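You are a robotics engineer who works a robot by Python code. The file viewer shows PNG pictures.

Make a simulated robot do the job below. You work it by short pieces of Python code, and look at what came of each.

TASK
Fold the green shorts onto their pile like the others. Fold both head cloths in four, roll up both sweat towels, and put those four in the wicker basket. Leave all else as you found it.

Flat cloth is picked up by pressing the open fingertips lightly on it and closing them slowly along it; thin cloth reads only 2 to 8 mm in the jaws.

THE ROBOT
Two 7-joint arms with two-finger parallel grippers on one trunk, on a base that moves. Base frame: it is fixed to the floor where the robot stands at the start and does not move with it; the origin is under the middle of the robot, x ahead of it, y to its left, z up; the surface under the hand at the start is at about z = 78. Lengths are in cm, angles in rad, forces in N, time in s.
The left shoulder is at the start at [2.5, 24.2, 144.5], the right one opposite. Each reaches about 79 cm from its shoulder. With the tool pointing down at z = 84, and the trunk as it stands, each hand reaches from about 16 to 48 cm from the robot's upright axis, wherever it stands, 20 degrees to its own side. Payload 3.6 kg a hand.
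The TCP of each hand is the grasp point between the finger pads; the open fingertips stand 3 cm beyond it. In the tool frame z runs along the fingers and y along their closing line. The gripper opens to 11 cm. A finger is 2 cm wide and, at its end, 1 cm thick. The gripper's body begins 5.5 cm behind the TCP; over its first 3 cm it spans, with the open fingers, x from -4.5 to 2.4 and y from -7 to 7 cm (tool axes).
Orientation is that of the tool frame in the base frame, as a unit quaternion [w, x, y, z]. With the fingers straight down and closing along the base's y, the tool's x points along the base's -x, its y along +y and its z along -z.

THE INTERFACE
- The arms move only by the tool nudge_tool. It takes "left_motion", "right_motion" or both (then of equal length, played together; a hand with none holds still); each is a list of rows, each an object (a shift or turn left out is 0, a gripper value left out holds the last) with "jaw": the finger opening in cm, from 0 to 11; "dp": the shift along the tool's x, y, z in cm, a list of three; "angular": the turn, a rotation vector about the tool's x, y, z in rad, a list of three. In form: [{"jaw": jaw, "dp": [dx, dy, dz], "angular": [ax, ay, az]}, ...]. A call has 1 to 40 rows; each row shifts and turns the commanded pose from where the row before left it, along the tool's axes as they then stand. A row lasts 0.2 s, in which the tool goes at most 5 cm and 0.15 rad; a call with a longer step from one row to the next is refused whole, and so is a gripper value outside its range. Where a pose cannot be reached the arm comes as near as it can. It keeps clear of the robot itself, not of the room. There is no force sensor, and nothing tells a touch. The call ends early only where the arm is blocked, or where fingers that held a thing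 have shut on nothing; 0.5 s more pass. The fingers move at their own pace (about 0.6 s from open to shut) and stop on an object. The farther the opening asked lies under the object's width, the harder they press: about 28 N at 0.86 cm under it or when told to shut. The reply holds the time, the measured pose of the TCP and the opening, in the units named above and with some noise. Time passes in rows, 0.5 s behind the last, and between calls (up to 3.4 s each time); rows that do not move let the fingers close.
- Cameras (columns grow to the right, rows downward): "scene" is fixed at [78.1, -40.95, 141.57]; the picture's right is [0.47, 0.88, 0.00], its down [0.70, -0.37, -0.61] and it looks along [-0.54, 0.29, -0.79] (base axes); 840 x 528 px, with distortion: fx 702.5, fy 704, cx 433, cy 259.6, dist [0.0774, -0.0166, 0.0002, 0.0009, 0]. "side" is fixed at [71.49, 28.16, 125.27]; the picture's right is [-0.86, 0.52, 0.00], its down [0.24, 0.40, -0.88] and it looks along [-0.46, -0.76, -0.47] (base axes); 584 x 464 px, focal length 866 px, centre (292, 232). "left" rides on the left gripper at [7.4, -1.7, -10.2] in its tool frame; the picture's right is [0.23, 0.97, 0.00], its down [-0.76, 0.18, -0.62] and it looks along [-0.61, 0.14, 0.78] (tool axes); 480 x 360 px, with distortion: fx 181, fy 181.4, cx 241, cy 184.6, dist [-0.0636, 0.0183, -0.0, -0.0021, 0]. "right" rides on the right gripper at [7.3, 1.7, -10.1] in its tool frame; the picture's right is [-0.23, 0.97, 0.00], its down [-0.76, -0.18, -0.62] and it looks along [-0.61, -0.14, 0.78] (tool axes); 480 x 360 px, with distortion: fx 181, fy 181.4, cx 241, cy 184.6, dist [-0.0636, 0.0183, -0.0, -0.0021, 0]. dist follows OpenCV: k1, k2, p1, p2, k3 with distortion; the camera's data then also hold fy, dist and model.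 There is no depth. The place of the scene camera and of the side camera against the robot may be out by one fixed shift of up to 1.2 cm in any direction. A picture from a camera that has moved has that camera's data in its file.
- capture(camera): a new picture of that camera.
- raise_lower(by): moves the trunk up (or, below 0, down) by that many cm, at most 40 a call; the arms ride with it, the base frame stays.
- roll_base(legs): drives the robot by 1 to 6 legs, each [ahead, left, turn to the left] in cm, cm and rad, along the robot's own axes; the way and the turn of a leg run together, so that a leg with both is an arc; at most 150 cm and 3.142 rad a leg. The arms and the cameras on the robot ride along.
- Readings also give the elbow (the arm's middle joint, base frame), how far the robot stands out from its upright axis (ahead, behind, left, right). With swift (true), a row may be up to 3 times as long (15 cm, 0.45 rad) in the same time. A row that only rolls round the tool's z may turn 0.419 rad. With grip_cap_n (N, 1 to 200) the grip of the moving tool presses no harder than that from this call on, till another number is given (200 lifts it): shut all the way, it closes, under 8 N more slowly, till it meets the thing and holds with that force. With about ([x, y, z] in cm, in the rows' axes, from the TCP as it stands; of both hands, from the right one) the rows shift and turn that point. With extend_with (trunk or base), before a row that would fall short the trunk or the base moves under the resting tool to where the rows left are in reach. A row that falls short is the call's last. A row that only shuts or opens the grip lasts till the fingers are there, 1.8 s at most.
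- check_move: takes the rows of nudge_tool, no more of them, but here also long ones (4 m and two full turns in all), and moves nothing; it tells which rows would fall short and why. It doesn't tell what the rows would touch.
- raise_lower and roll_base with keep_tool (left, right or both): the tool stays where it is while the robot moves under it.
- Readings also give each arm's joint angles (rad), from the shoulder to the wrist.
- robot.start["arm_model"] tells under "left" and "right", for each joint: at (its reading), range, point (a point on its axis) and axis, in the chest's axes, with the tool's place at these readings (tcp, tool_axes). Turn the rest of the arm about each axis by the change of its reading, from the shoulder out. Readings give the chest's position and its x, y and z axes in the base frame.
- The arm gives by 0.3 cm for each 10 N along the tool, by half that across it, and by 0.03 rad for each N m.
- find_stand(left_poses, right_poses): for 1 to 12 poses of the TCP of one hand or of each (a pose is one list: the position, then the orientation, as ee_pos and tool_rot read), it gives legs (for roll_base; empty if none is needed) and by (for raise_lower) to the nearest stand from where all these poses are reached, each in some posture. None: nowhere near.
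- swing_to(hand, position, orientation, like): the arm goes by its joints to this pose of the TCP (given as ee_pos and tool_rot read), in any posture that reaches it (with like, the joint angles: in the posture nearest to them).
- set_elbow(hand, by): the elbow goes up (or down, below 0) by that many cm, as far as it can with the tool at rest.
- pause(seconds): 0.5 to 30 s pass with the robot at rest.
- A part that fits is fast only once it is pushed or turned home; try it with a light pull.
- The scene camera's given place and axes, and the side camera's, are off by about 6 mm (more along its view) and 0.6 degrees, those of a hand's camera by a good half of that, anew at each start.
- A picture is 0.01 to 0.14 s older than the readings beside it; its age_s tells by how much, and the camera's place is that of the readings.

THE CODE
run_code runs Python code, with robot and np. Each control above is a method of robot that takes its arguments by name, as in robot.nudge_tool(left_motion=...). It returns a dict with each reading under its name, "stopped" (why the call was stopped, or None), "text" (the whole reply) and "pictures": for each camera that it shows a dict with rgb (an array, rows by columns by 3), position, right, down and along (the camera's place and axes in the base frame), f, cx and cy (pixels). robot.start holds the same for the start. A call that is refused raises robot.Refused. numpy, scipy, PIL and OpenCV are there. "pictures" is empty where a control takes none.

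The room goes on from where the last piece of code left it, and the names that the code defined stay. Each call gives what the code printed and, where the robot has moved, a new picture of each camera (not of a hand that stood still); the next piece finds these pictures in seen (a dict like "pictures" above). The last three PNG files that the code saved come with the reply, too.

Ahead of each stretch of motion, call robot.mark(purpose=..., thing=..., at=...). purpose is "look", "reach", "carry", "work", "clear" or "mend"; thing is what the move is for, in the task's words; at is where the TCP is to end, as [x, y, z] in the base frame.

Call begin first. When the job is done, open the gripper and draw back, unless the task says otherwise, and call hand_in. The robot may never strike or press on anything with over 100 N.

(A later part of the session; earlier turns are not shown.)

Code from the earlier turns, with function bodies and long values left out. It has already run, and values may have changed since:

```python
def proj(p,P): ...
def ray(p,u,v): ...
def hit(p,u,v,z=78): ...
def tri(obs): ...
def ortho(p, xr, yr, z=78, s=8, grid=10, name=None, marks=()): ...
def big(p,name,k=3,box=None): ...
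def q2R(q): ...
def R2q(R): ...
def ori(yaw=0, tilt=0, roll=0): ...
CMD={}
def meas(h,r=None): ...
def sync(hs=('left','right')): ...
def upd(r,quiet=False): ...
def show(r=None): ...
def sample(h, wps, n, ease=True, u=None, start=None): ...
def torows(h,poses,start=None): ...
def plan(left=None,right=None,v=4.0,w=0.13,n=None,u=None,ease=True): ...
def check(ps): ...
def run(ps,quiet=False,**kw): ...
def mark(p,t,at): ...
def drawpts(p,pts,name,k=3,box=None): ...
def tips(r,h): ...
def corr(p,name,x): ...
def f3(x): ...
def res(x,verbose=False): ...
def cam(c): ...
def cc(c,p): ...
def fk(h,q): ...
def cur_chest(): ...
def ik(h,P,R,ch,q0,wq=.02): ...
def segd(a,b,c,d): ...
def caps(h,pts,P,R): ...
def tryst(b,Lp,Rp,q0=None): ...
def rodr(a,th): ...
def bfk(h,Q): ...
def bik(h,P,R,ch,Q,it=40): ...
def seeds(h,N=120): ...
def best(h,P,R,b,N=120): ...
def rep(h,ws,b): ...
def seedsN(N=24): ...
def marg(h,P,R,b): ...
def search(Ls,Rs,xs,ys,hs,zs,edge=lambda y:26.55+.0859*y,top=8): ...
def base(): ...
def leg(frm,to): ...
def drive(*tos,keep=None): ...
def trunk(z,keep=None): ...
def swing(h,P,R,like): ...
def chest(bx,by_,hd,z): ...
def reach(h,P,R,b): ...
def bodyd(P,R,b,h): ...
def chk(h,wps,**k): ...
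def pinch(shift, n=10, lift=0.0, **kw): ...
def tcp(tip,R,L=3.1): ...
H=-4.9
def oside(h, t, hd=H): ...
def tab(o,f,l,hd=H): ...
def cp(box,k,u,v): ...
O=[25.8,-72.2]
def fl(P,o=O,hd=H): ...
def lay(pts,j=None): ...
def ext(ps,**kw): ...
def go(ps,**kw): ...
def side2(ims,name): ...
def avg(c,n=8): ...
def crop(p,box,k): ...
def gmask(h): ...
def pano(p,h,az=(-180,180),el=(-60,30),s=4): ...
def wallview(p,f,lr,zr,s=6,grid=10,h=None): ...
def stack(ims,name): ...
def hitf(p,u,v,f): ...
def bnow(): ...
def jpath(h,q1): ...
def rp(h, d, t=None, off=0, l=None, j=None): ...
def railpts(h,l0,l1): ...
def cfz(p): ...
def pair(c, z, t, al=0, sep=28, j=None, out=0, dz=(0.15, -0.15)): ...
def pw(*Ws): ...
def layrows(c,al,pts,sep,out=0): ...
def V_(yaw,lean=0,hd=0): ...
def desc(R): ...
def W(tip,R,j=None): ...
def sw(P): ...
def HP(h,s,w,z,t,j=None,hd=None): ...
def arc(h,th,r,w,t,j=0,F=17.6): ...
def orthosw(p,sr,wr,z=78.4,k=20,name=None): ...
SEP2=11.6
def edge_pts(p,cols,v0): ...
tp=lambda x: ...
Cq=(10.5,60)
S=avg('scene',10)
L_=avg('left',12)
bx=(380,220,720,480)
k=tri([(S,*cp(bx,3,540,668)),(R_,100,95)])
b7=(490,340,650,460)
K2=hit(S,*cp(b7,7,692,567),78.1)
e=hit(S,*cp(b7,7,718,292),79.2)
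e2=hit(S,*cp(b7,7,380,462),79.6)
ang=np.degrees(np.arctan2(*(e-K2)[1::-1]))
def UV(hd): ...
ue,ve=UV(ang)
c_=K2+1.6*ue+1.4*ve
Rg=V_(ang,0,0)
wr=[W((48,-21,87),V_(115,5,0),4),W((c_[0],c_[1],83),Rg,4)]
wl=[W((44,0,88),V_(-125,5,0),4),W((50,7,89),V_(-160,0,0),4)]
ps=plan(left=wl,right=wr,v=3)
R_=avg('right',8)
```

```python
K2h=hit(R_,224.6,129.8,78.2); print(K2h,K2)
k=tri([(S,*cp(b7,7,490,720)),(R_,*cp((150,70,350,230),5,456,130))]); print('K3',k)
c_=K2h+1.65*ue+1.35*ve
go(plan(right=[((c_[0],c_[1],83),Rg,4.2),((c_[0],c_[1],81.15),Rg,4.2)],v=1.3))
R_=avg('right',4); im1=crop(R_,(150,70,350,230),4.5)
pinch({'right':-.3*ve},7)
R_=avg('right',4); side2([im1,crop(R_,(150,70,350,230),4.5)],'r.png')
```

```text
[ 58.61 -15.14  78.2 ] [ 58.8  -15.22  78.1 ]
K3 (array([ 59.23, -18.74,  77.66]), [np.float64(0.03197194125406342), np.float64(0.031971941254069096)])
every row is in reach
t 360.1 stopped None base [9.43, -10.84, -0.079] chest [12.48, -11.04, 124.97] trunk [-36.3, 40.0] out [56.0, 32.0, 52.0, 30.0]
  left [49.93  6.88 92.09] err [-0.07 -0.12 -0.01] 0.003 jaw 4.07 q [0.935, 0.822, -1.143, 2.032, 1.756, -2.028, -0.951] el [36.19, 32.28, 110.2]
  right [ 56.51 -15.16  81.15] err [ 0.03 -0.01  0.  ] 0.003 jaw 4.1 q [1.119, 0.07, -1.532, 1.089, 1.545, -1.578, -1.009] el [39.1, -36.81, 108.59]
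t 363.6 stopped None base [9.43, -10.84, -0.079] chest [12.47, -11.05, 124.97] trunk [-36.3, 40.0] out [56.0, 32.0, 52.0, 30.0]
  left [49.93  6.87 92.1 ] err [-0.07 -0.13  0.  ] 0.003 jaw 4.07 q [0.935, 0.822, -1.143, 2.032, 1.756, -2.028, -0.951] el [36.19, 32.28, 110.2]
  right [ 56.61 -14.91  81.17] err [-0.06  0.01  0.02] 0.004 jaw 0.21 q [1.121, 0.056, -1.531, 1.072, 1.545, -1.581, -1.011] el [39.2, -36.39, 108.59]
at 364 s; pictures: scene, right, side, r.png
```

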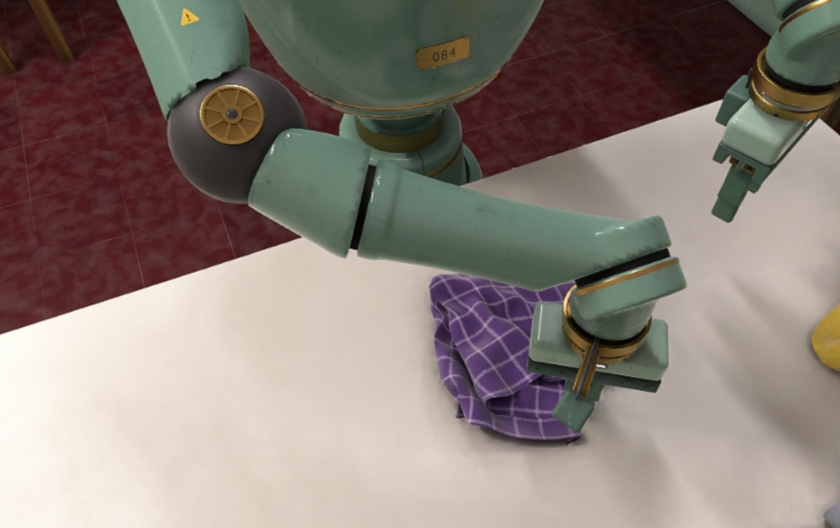

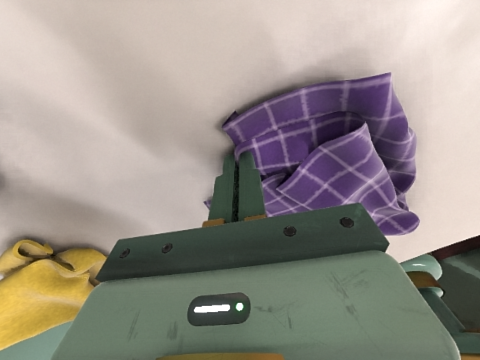

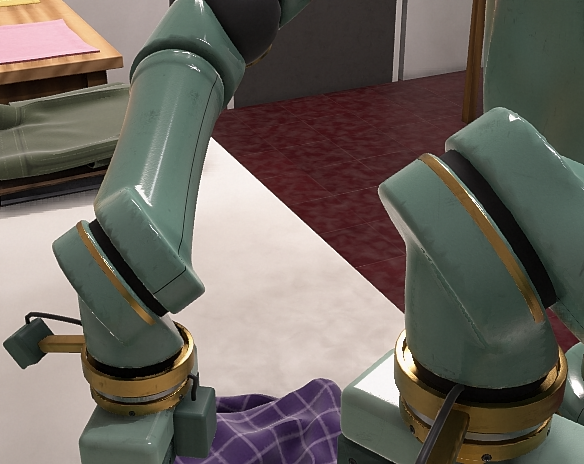

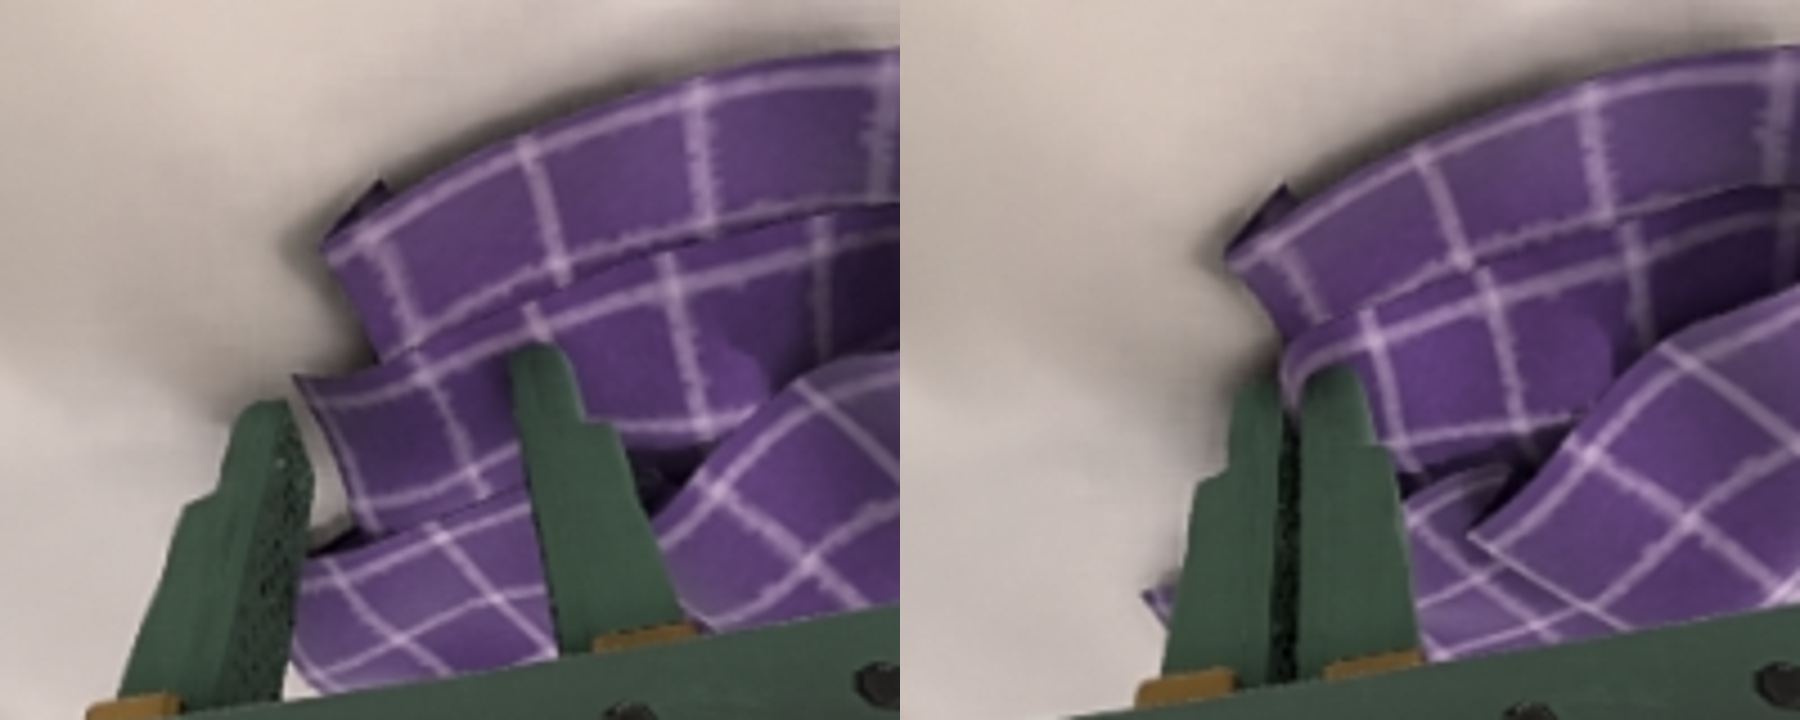

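```python
p0=tp(CMD['right'])
wr=[W(p0+[-.5,-.5,5],Rg,0),W((52,-24,88),V_(120,0,0),0),W((49,-36,87),V_(95,5,0),0)]
wl=[W((50,6,89),V_(-165,0,0),4.2),W((52,1,88),V_(-185,0,0),4.2),W((55,-8,86),V_(-205,0,0),4.2)]
ps=plan(left=wl,right=wr,v=2.2,u=[0,.2,.55,1])
mark('mend','purple head cloth',wr[-1][0]); go(ps)
S=avg('scene',6); big(S,'s.png',3,(320,220,680,480))
```

```text
every row is in reach
t 368.0 stopped None base [9.43, -10.84, -0.079] chest [12.47, -11.07, 124.94] trunk [-36.3, 40.0] out [55.0, 32.0, 38.0, 53.0]
  left [54.88 -8.09 89.08] err [-0.12 -0.09 -0.02] 0.006 jaw 4.07 q [0.993, 0.305, -1.183, 1.562, 1.625, -2.077, -1.702] el [41.51, 17.61, 106.49]
  right [ 48.61 -36.07  90.09] err [-0.12 -0.07  0.  ] 0.003 jaw 0.21 q [1.192, 0.876, -1.51, 1.974, 1.583, -1.639, -0.113] el [30.3, -59.0, 114.69]
at 368 s; pictures: scene, right, left, side, s.png
```

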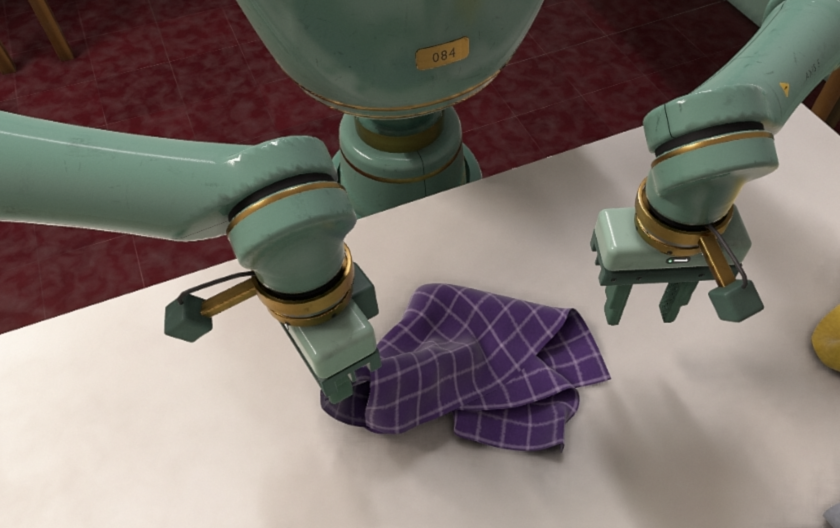

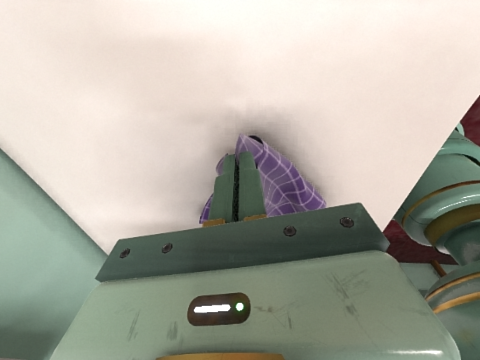

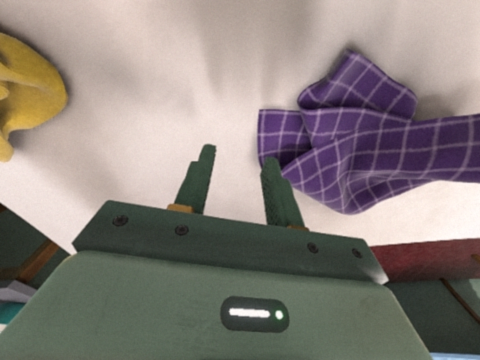

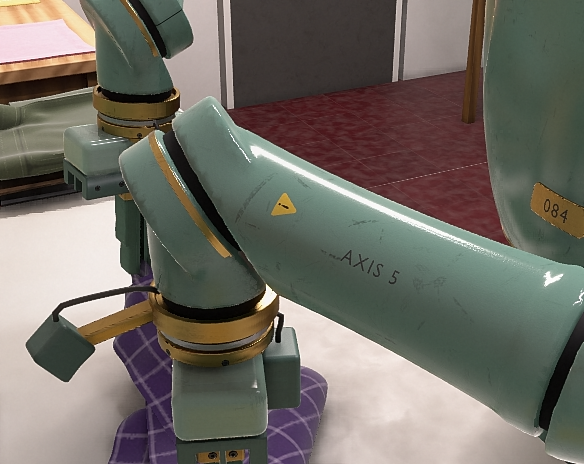

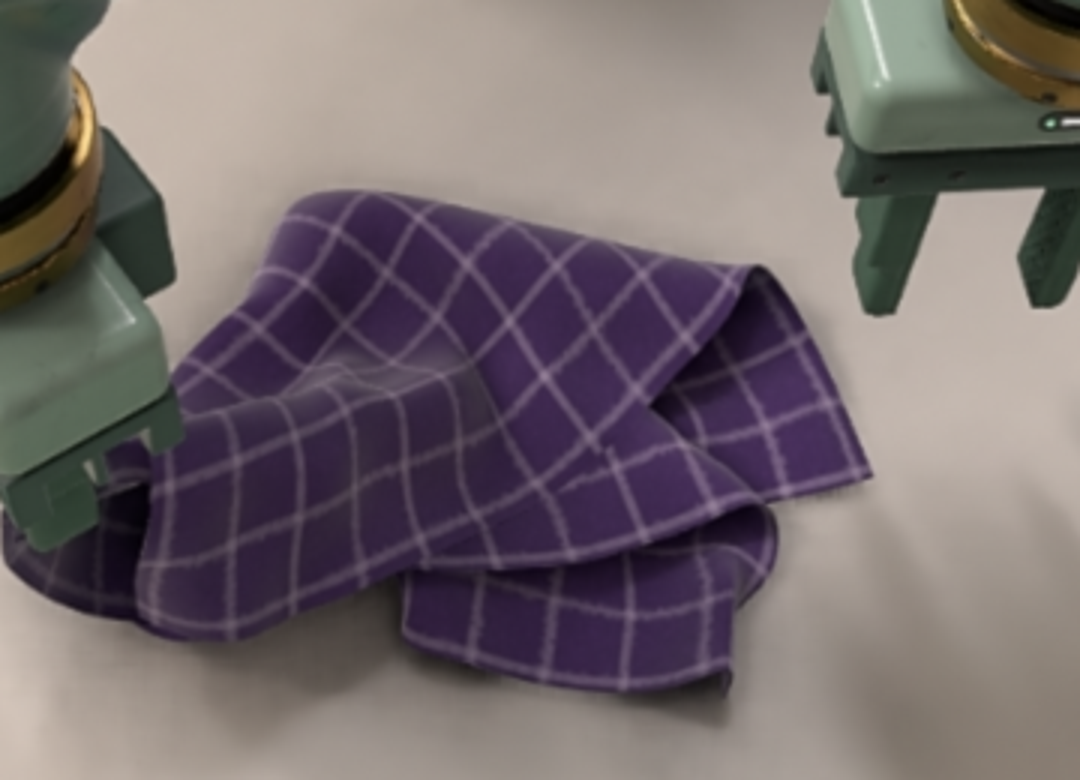

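```python
L_=avg('left',8); b3=(320,220,680,480)
K3=hit(S,*cp(b3,3,732,672),78.6); e=hit(S,*cp(b3,3,735,585),79.0); e2=hit(S,*cp(b3,3,620,692),79)
ang=np.degrees(np.arctan2(*(e-K3)[1::-1])); print(K3,e,ang,np.degrees(np.arctan2(*(e2-K3)[1::-1])), hit(L_,354,53,78.6))
ang=150
ue,ve=UV(ang); c_=K3+1.5*ue+1.35*ve; print(c_)
Rg=V_(ang-360,8,ang-180)
wl=[W((c_[0],c_[1],82.5),Rg,4.2)]
w=W((c_[0],c_[1],78.3),Rg); o=best('left',w[0],w[1],bnow()); print(round(o[-1][0],2),np.round(o[-1][1],2),reach('left',w[0],w[1],bnow()))
mark('mend','purple head cloth',wl[-1][0]); go(plan(left=wl,v=2.5))
L_=avg('left',8); big(L_,'l.png',5,(150,60,350,220))
```

```text
[ 59.74 -18.82  78.6 ] [ 57.52 -17.23  79.  ] 144.39887595529913 -105.19962778203714 [ 60.01 -20.49  78.6 ]
[ 57.77 -19.24  78.6 ]
0.37 [ 1.   -0.03 -1.34  1.07  1.25 -1.58 -2.03] 54.576053378723756
every row is in reach
t 370.2 stopped None base [9.43, -10.84, -0.079] chest [12.47, -11.06, 124.94] trunk [-36.3, 40.0] out [57.0, 32.0, 30.0, 53.0]
  left [ 57.25 -19.18  85.57] err [-0.14 -0.15  0.  ] 0.005 jaw 4.07 q [0.993, -0.019, -1.22, 1.168, 1.283, -1.772, -1.974] el [41.01, 7.39, 106.1]
  right [ 48.69 -36.01  90.06] err [-0.04 -0.01 -0.03] 0.003 jaw 0.21 q [1.19, 0.874, -1.51, 1.972, 1.583, -1.639, -0.115] el [30.3, -59.0, 114.69]
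at 370 s; pictures: scene, left, side, l.png
```

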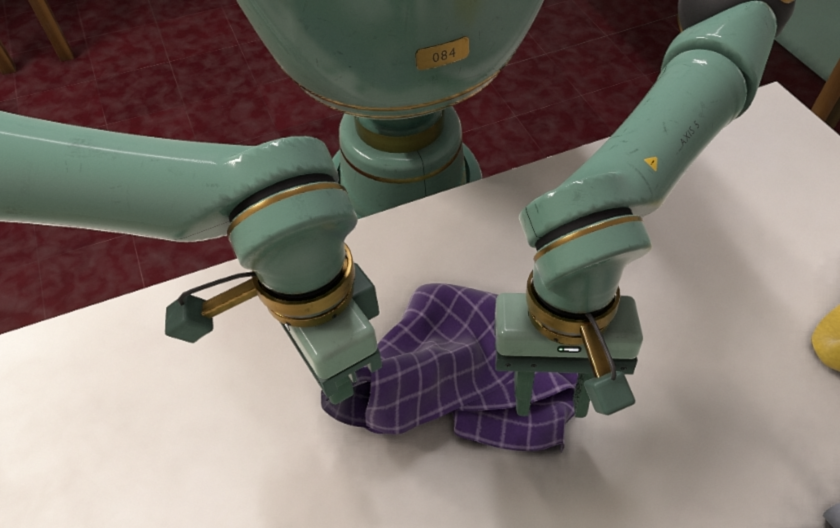

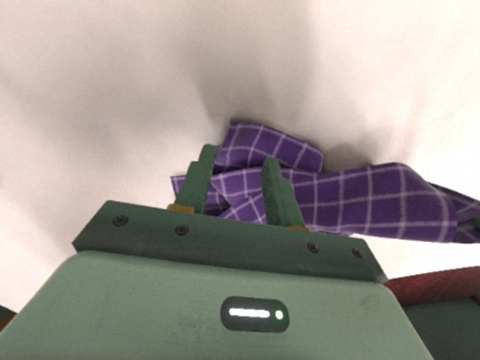

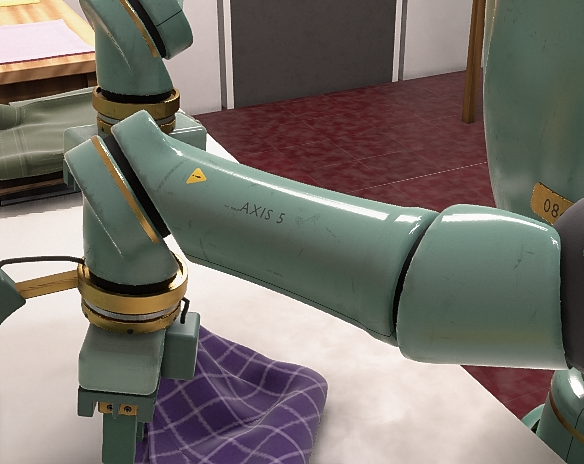

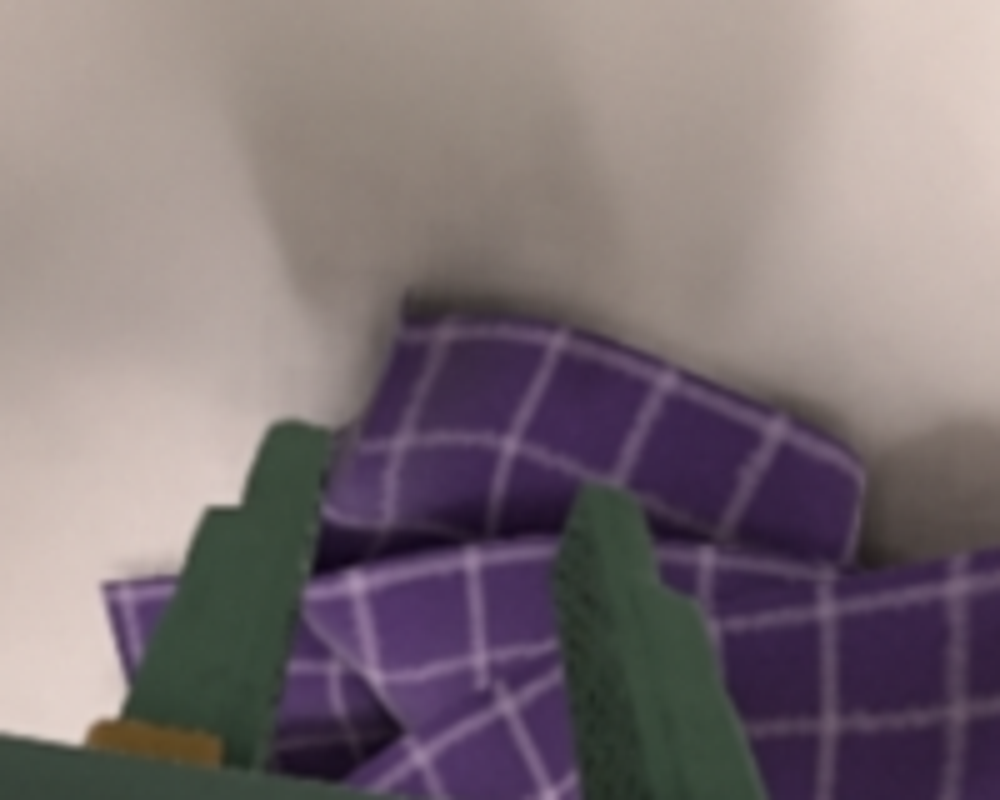

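```python
k=tri([(S,*cp(b3,3,728,698)),(L_,*cp((150,60,350,220),5,406,292))]); print(k)
Kh=hit(L_,230.6,124,78.7); print(Kh,hit(L_,*cp((150,60,350,220),5,352,445),78.9))
c_=Kh+1.35*ue+1.3*ve
go(plan(left=[W((c_[0],c_[1],80.2),Rg,4.2),W((c_[0],c_[1],78.4),Rg,4.2)],v=1.3))
L_=avg('left',4); im1=crop(L_,(150,70,350,230),4.5)
pinch({'left':0*ve},7)
L_=avg('left',4); side2([im1,crop(L_,(150,70,350,230),4.5)],'r.png')
```

```text
(array([ 60.54, -19.6 ,  79.17]), [np.float64(0.006613040170525329), np.float64(0.006613040170524196)])
[ 59.93 -19.37  78.7 ] [ 57.98 -17.55  78.9 ]
every row is in reach
t 371.6 stopped None base [9.43, -10.84, -0.079] chest [12.46, -11.08, 124.94] trunk [-36.3, 40.0] out [57.0, 32.0, 30.0, 53.0]
  left [ 57.62 -19.79  81.55] err [-0.12 -0.18  0.08] 0.006 jaw 4.08 q [0.965, -0.08, -1.244, 0.991, 1.192, -1.607, -2.1] el [40.09, 5.61, 105.48]
  right [ 48.68 -36.03  90.06] err [-0.05 -0.03 -0.03] 0.003 jaw 0.21 q [1.19, 0.874, -1.51, 1.972, 1.583, -1.639, -0.115] el [30.3, -59.0, 114.69]
t 374.6 stopped None base [9.43, -10.84, -0.079] chest [12.46, -11.08, 124.94] trunk [-36.3, 40.0] out [57.0, 32.0, 30.0, 53.0]
  left [ 57.59 -19.76  81.55] err [-0.15 -0.15  0.08] 0.007 jaw 0.22 q [0.963, -0.075, -1.246, 1.002, 1.189, -1.606, -2.096] el [40.11, 5.79, 105.48]
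  right [ 48.68 -36.03  90.05] err [-0.05 -0.03 -0.04] 0.003 jaw 0.21 q [1.19, 0.874, -1.51, 1.972, 1.583, -1.639, -0.115] el [30.3, -59.0, 114.69]
at 375 s; pictures: scene, left, side, r.png
```

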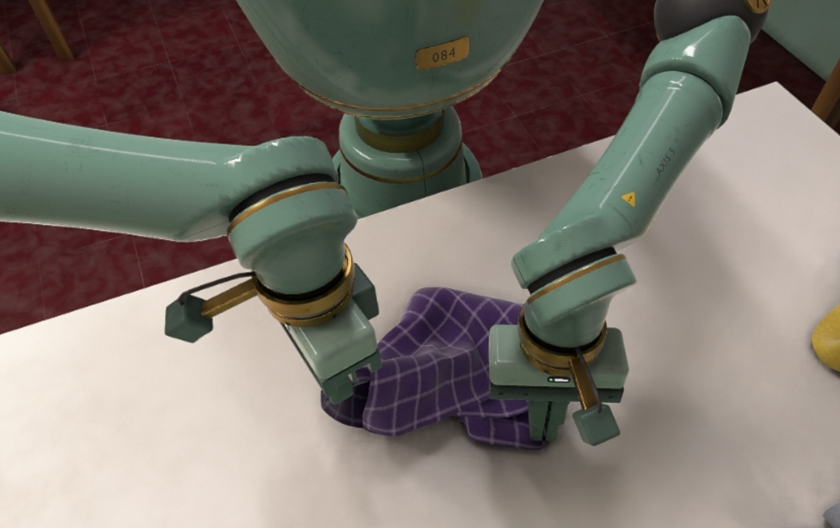

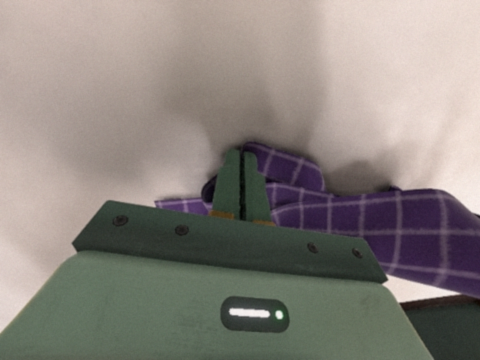

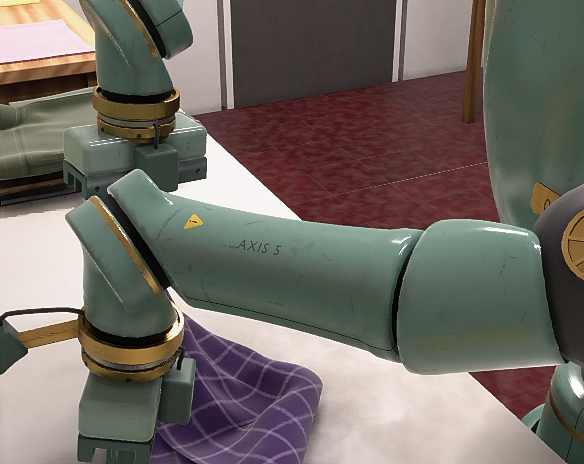

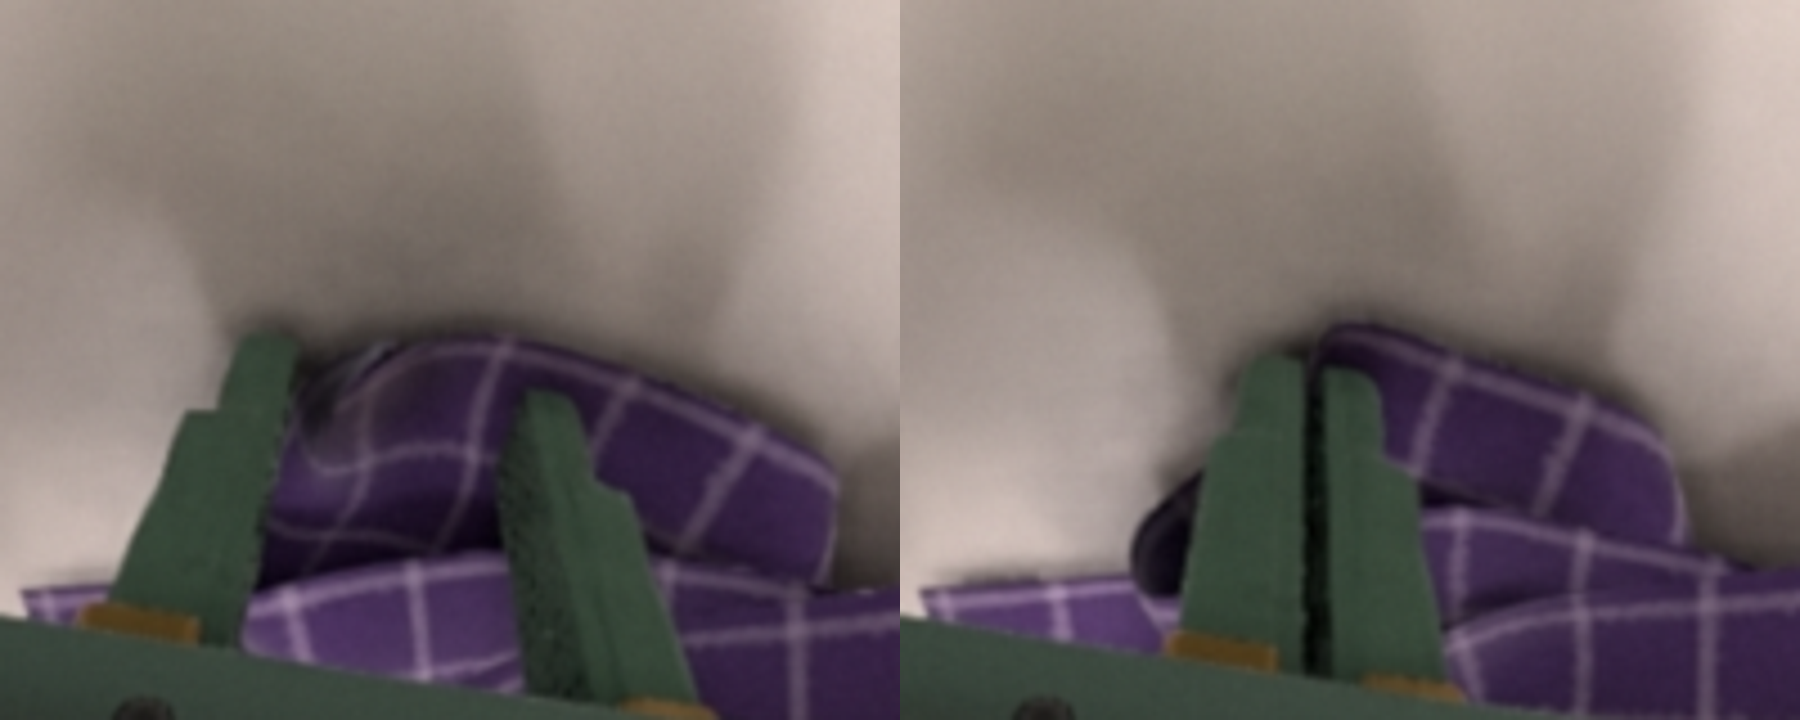

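```python
def TP(h,f,l,z,t,j=None,hd=None):
    R=oside(h,t,H if hd is None else hd); P=np.r_[tab(O,f,l),z+(0.15 if h=='left' else -0.15)]
    return (tcp(P,R),R,j)
pl=tp(CMD['left']); pr=tp(CMD['right'])
wl=[W(pl+[-.5,1,5],V_(-200,5,-30),0),W((56.5,-10,97),V_(-150,3,0),0),W((57,-2,108),V_(-108,5,0),0),TP('left',27,75,112.8,8,0)]
wr=[W(pr+[.3,0,3],V_(95,5,0),0),W((52,-33.5,100),V_(90,6,0),0),W((54.5,-30.5,110.5),V_(87,7,0),0),TP('right',27,44.6,115,8,0)]
ps=plan(left=wl,right=wr,v=2.6,w=.13,u=[0,.14,.5,.84,1])
print([round(np.linalg.norm(tp(a)-tp(b)),1) for a,b in zip(ps['left'],ps['right'])])
mark('mend','purple head cloth',wr[-1][0]); go(ps)
```

```text
[np.float64(20.4), np.float64(20.3), np.float64(20.2), np.float64(20.2), np.float64(20.4), np.float64(20.7), np.float64(21.2), np.float64(21.9), np.float64(22.6), np.float64(23.4), np.float64(24.1), np.float64(24.8), np.float64(25.5), np.float64(26.3), np.float64(27.0), np.float64(27.7), np.float64(28.3), np.float64(28.9), np.float64(29.5), np.float64(30.0), np.float64(30.4), np.float64(30.5)]
every row is in reach
t 379.4 stopped None base [9.43, -10.84, -0.079] chest [12.51, -11.06, 124.93] trunk [-36.3, 40.0] out [53.0, 32.0, 47.0, 46.0]
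  left [ 58.54   0.16 115.99] err [-0.14 -0.1  -0.03] 0.009 jaw 0.21 q [1.688, 0.6, -1.274, 1.773, 2.344, -2.276, 0.398] el [44.9, 25.9, 126.2]
  right [ 56.04 -30.03 117.86] err [-0.04  0.   -0.06] 0.002 jaw 0.21 q [1.894, 0.621, -1.487, 1.749, 2.372, -2.086, 0.276] el [37.31, -53.2, 130.99]
at 380 s; pictures: scene, right, left, side
```

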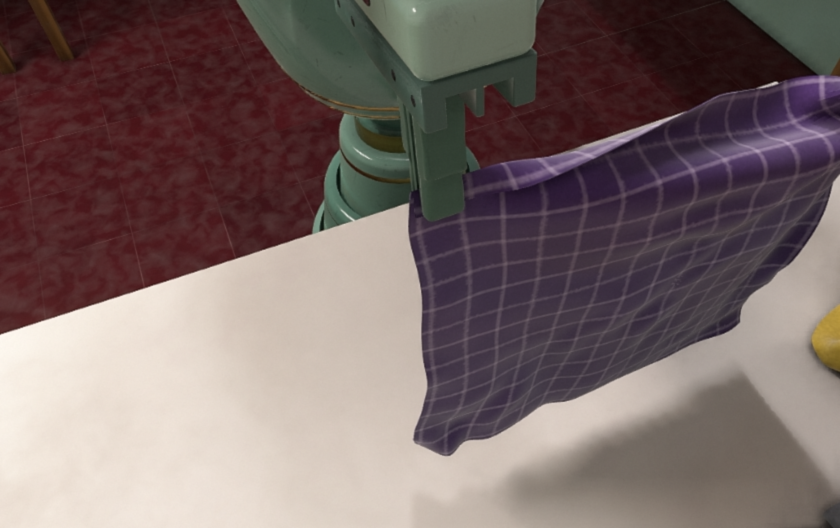

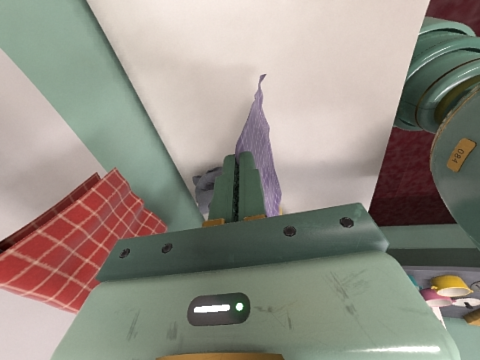

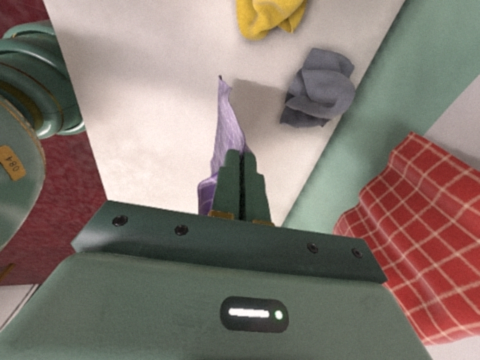

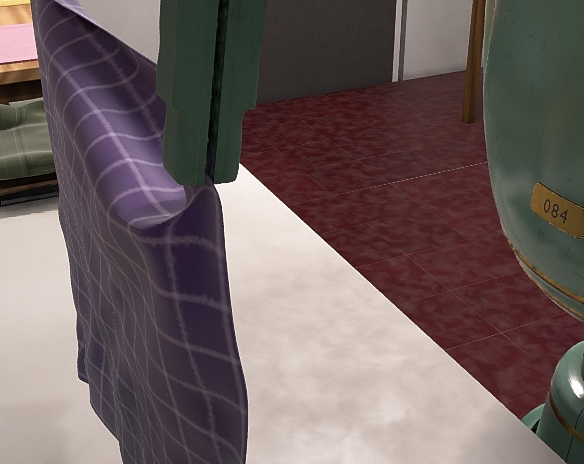

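```python
S=avg('scene',6); D=avg('side',6); L_=avg('left',8); R_=avg('right',8)
big(D,'d.png',4,(20,20,290,330)); big(S,'s.png',2.5,(390,50,840,470))
def FL(P): return np.round(np.r_[fl(np.array(P)[:2]),P[2]],1)
k=tri([(S,414,440),(R_,265,74.5)]); print('R',FL(k[0]),k[1])
k=tri([(S,741,318),(L_,219,75)]); print('L',FL(k[0]),k[1])
for h in CMD: print(h,FL(tp(CMD[h])))
print('table corner',FL(hit(S,778,82,77.8)),FL(hit(S,839,133,77.8)))
```

```text
R [25.4 42.7 83.5] [np.float64(0.02193517091179872), np.float64(0.02193517091180953)]
L [26.2 76.5 83.2] [np.float64(0.00034892490391626185), np.float64(0.00034892490390977366)]
left [ 27.  75. 113.]
right [ 27.   44.6 114.8]
table corner [ -5.3 108.9  77.8] [  6.  109.1  77.8]
at 381 s; pictures: d.png, s.png
```

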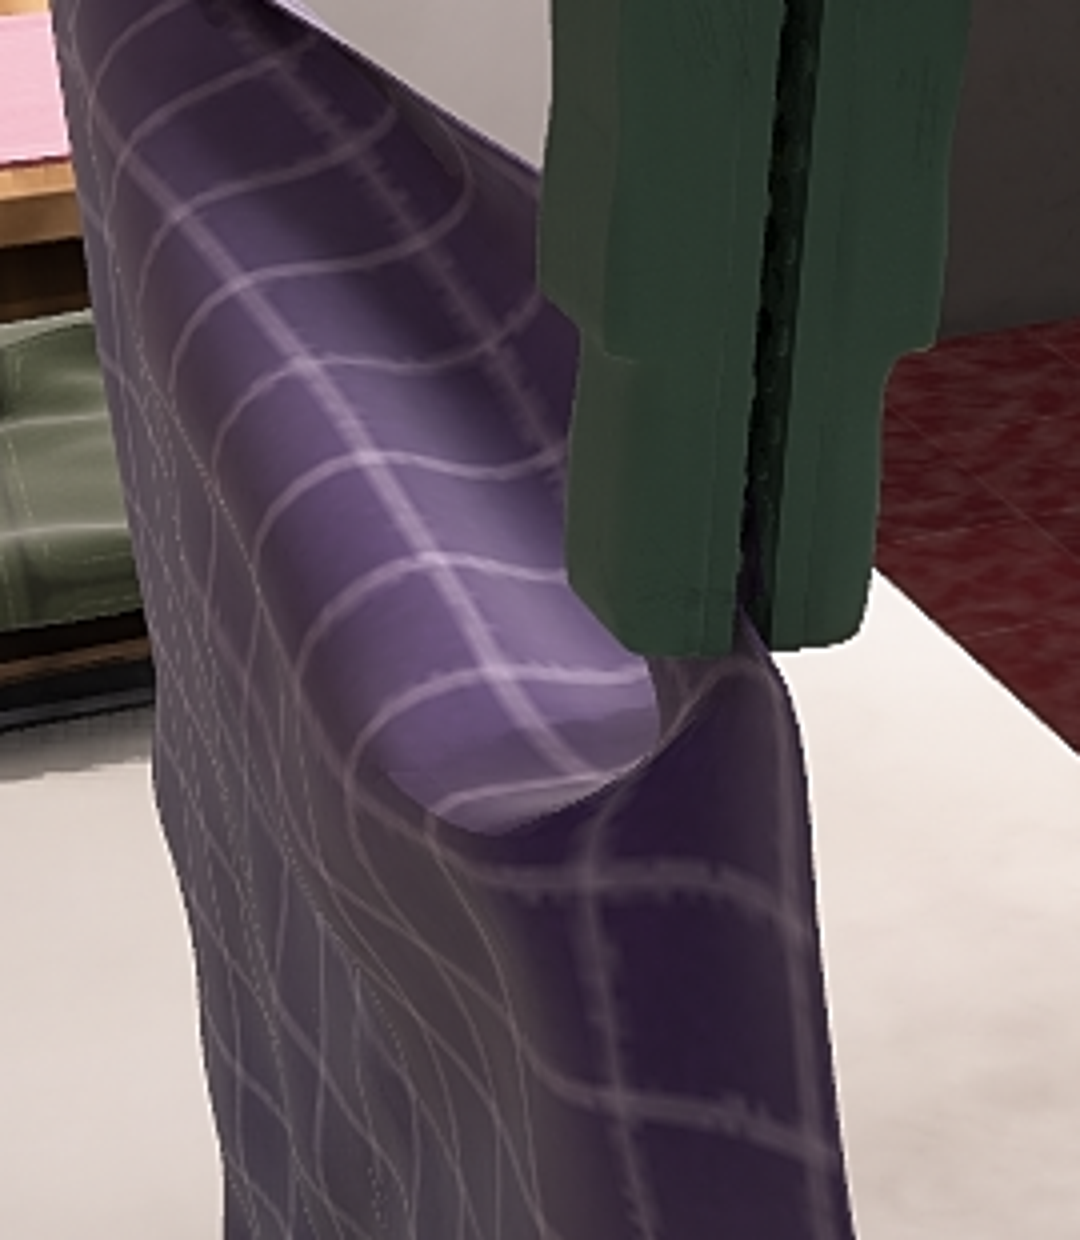

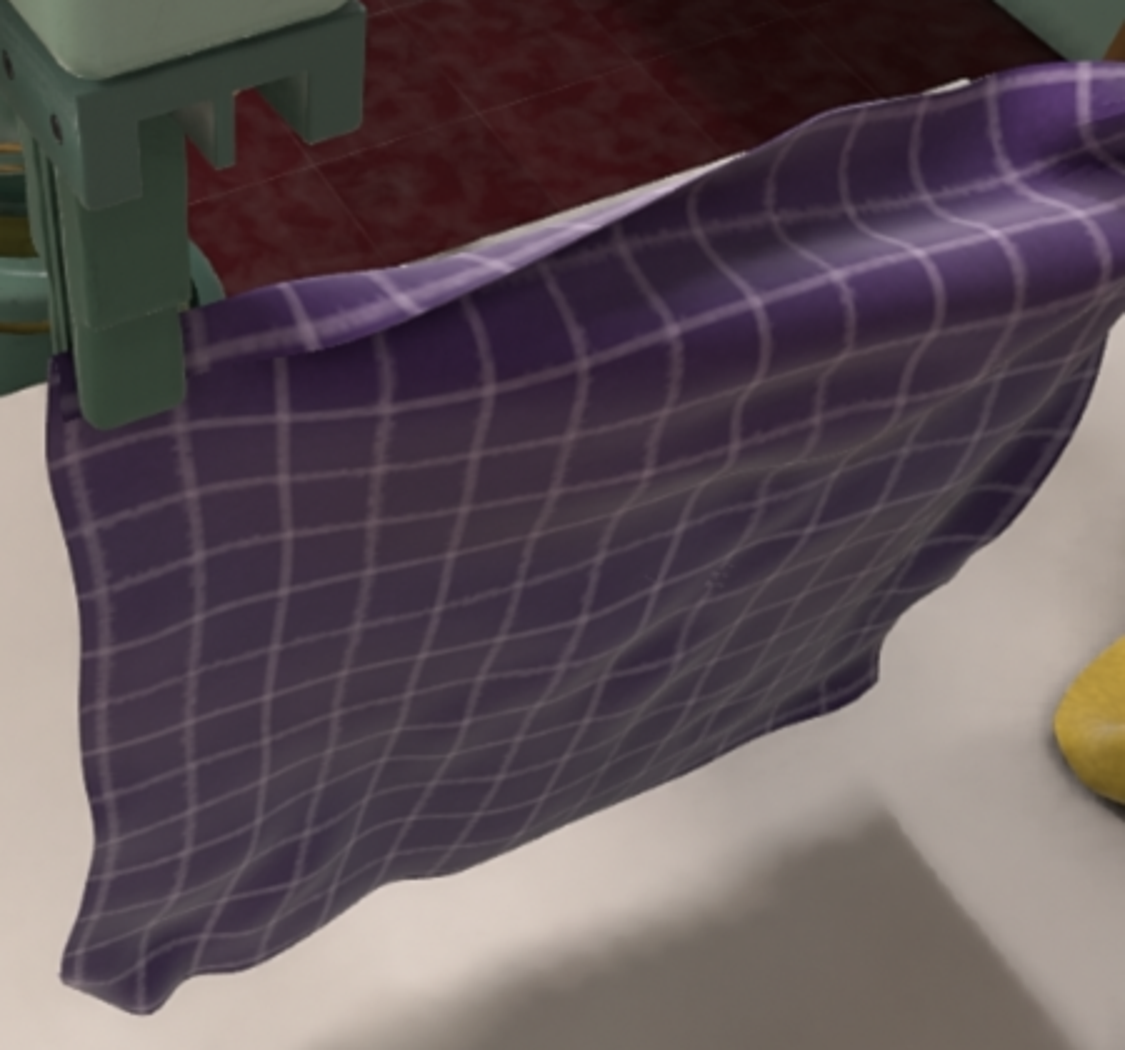

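```python
L_=avg('left',16); R_=avg('right',16)
side2([crop(L_,(180,110,290,225),8),crop(R_,(200,110,310,225),8)],'h.png')
```

```text
at 381 s; pictures: h.png
```

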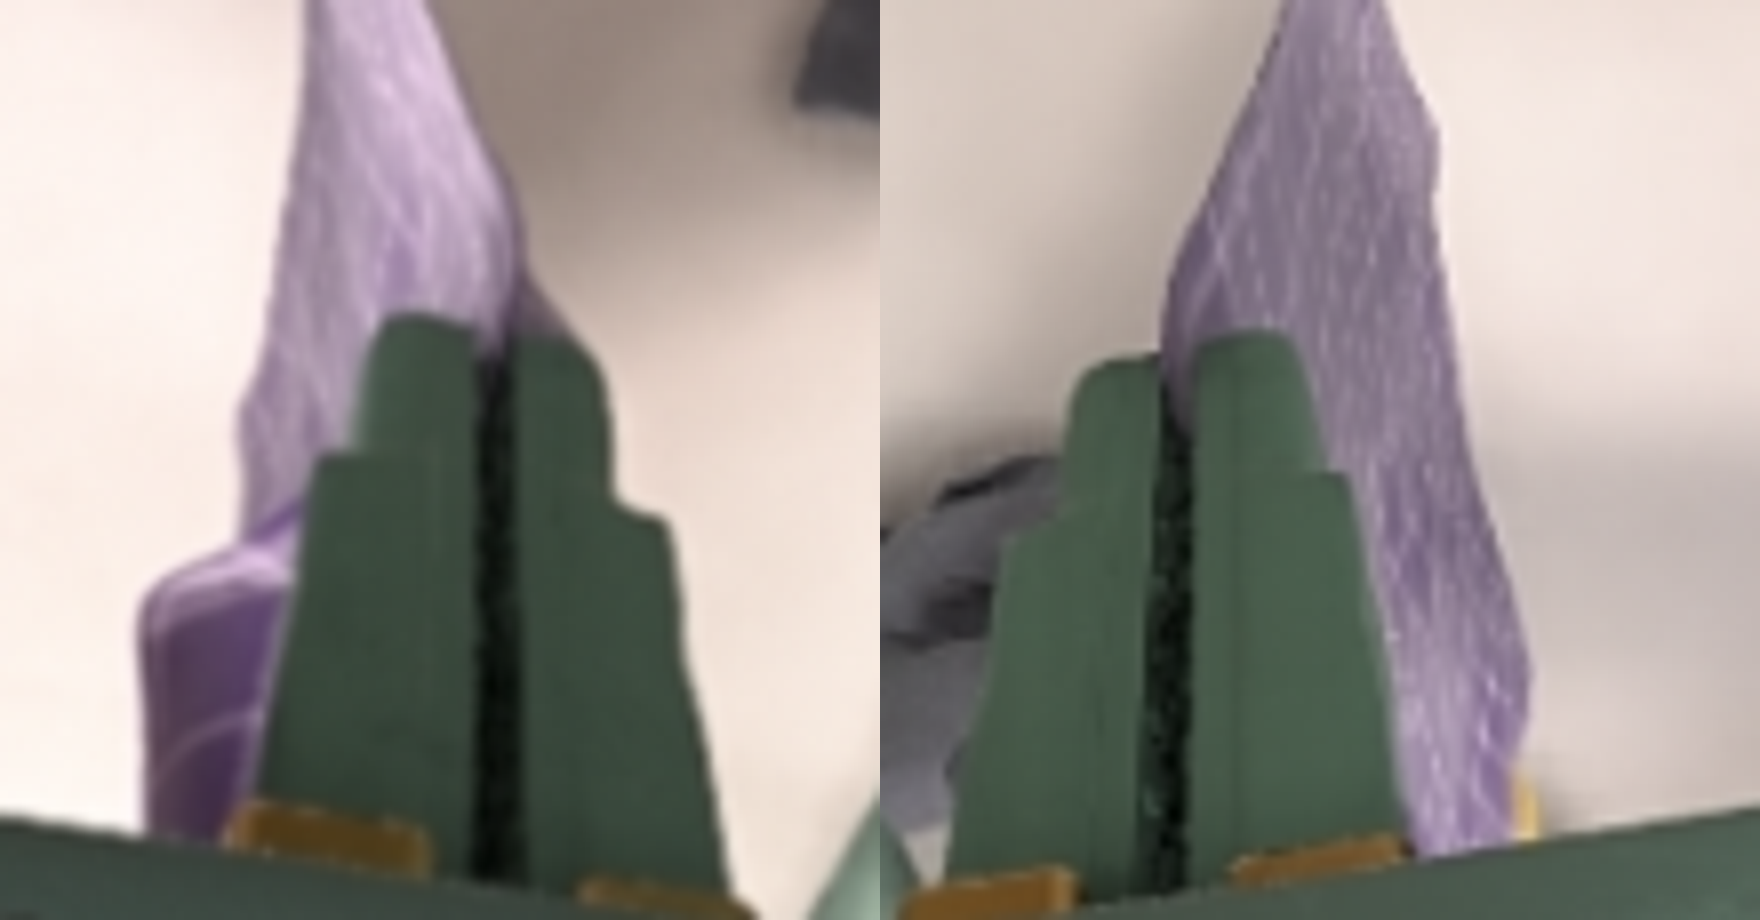

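```python
mark('carry','purple head cloth',np.r_[tab(O,13.5,80),113])
b=tab(O,-41.5,94.6); r=drive((b[0],b[1],H))
print(fl(base()[:2]),np.degrees(base()[2]))
for h in CMD: print(h,FL(tp(CMD[h])))
def P2(f,z,t,j=0,dl=0,df=0,dz=-1.6): return dict(left=TP('left',f+df,110.2+dl,z+dz,t,j),right=TP('right',f,79.8+dl,z,t,j))
pts=[(12.2,113.5,10),(12.8,110.3,10),(9.5,106.5,6),(1.5,100.3,-4),(-6.5,94.7,-14),(-12,91.7,-20),(-15,91.5,-22)]
ps=plan(**pw(*[P2(*p) for p in pts]),v=2.0); check(ps)
```

```text
t 384.2 stopped None base [-7.64, 25.95, -0.087] chest [-4.19, 25.7, 124.93] trunk [-36.3, 40.0] out [53.0, 30.0, 47.0, 46.0]
  left [ 41.95  36.74 116.04] err [0. 0. 0.] 0.0 jaw 0.21 q [1.691, 0.6, -1.276, 1.772, 2.344, -2.274, 0.401] el [28.41, 62.41, 126.2]
  right [ 39.25   6.48 117.9 ] err [0. 0. 0.] 0.0 jaw 0.21 q [1.894, 0.621, -1.487, 1.749, 2.372, -2.086, 0.276] el [20.41, -16.7, 130.99]
[-41.7   94.93] -4.984732817638162
left [  7.2 109.9 113. ]
right [  7.1  79.5 114.8]
every row is in reach
at 385 s; pictures: scene, right, left, side
```

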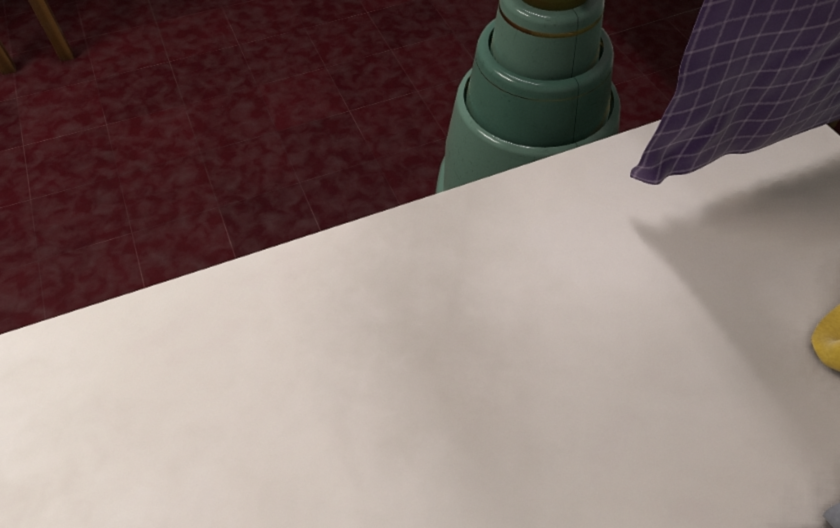

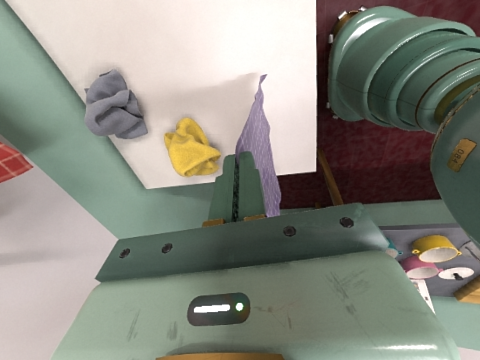

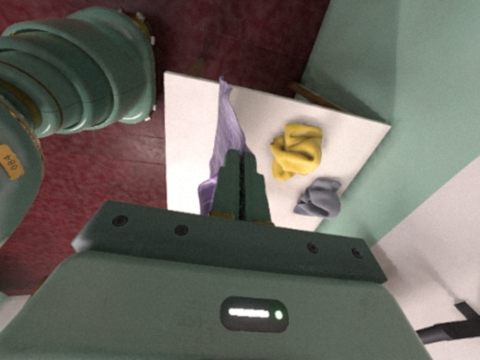

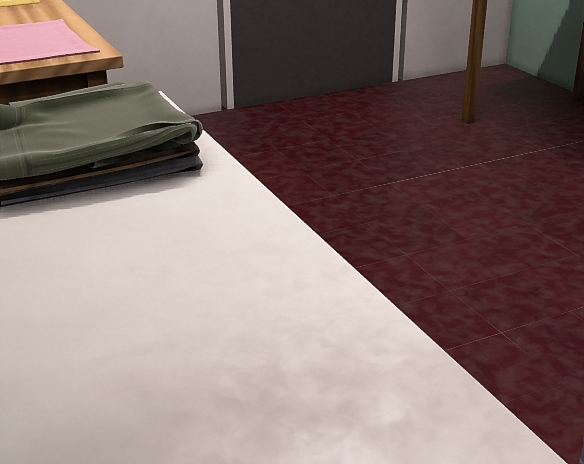

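```python
L_=avg('left',6); R_=avg('right',6)
print('end',[FL(hit(L_,u,v,77.8)) for u,v in [(166,72),(280,96.5),(391,126)]])
print('side wall foot',[FL(hit(L_,u,v,0)) for u,v in [(325,5),(303,75)]],[FL(hit(R_,u,v,0)) for u,v in [(290,209),(340,206)]])
print('other table',[FL(hit(R_,u,v,76)) for u,v in [(385,227),(445,225),(400,245)]])
big(R_,'r.png',4,(270,140,480,330))
mark('work','purple head cloth',ps['right'][-1][0]); run(ps)
```

```text
end [array([ -4.8, 109.1,  77.8]), array([ 23.1, 109.1,  77.8]), array([ 63.4, 108.7,  77.8])]
side wall foot [array([ 62.6, 145. ,   0. ]), array([ 64.8, 111. ,  -0. ])] [array([  3.8, 210.5,   0. ]), array([-43.2, 211.1,  -0. ])]
other table [array([-34.8, 143. ,  76. ]), array([-56.3, 143.4,  76. ]), array([-44.4, 157.1,  76. ])]
t 391.0 stopped None base [-7.63, 25.93, -0.087] chest [-4.16, 25.64, 124.95] trunk [-36.3, 40.0] out [41.0, 30.0, 50.0, 49.0]
  left [21.39 38.74 92.92] err [-0.03 -0.04 -0.  ] 0.004 jaw 0.21 q [1.119, 0.74, -1.457, 2.143, 2.138, -2.011, 0.489] el [23.01, 66.5, 111.99]
  right [18.86  8.48 94.2 ] err [ 0.03 -0.01 -0.02] 0.005 jaw 0.21 q [1.351, 0.738, -1.679, 2.161, 2.136, -1.799, 0.41] el [17.59, -19.51, 116.71]
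at 391 s; pictures: scene, right, left, side, r.png
```

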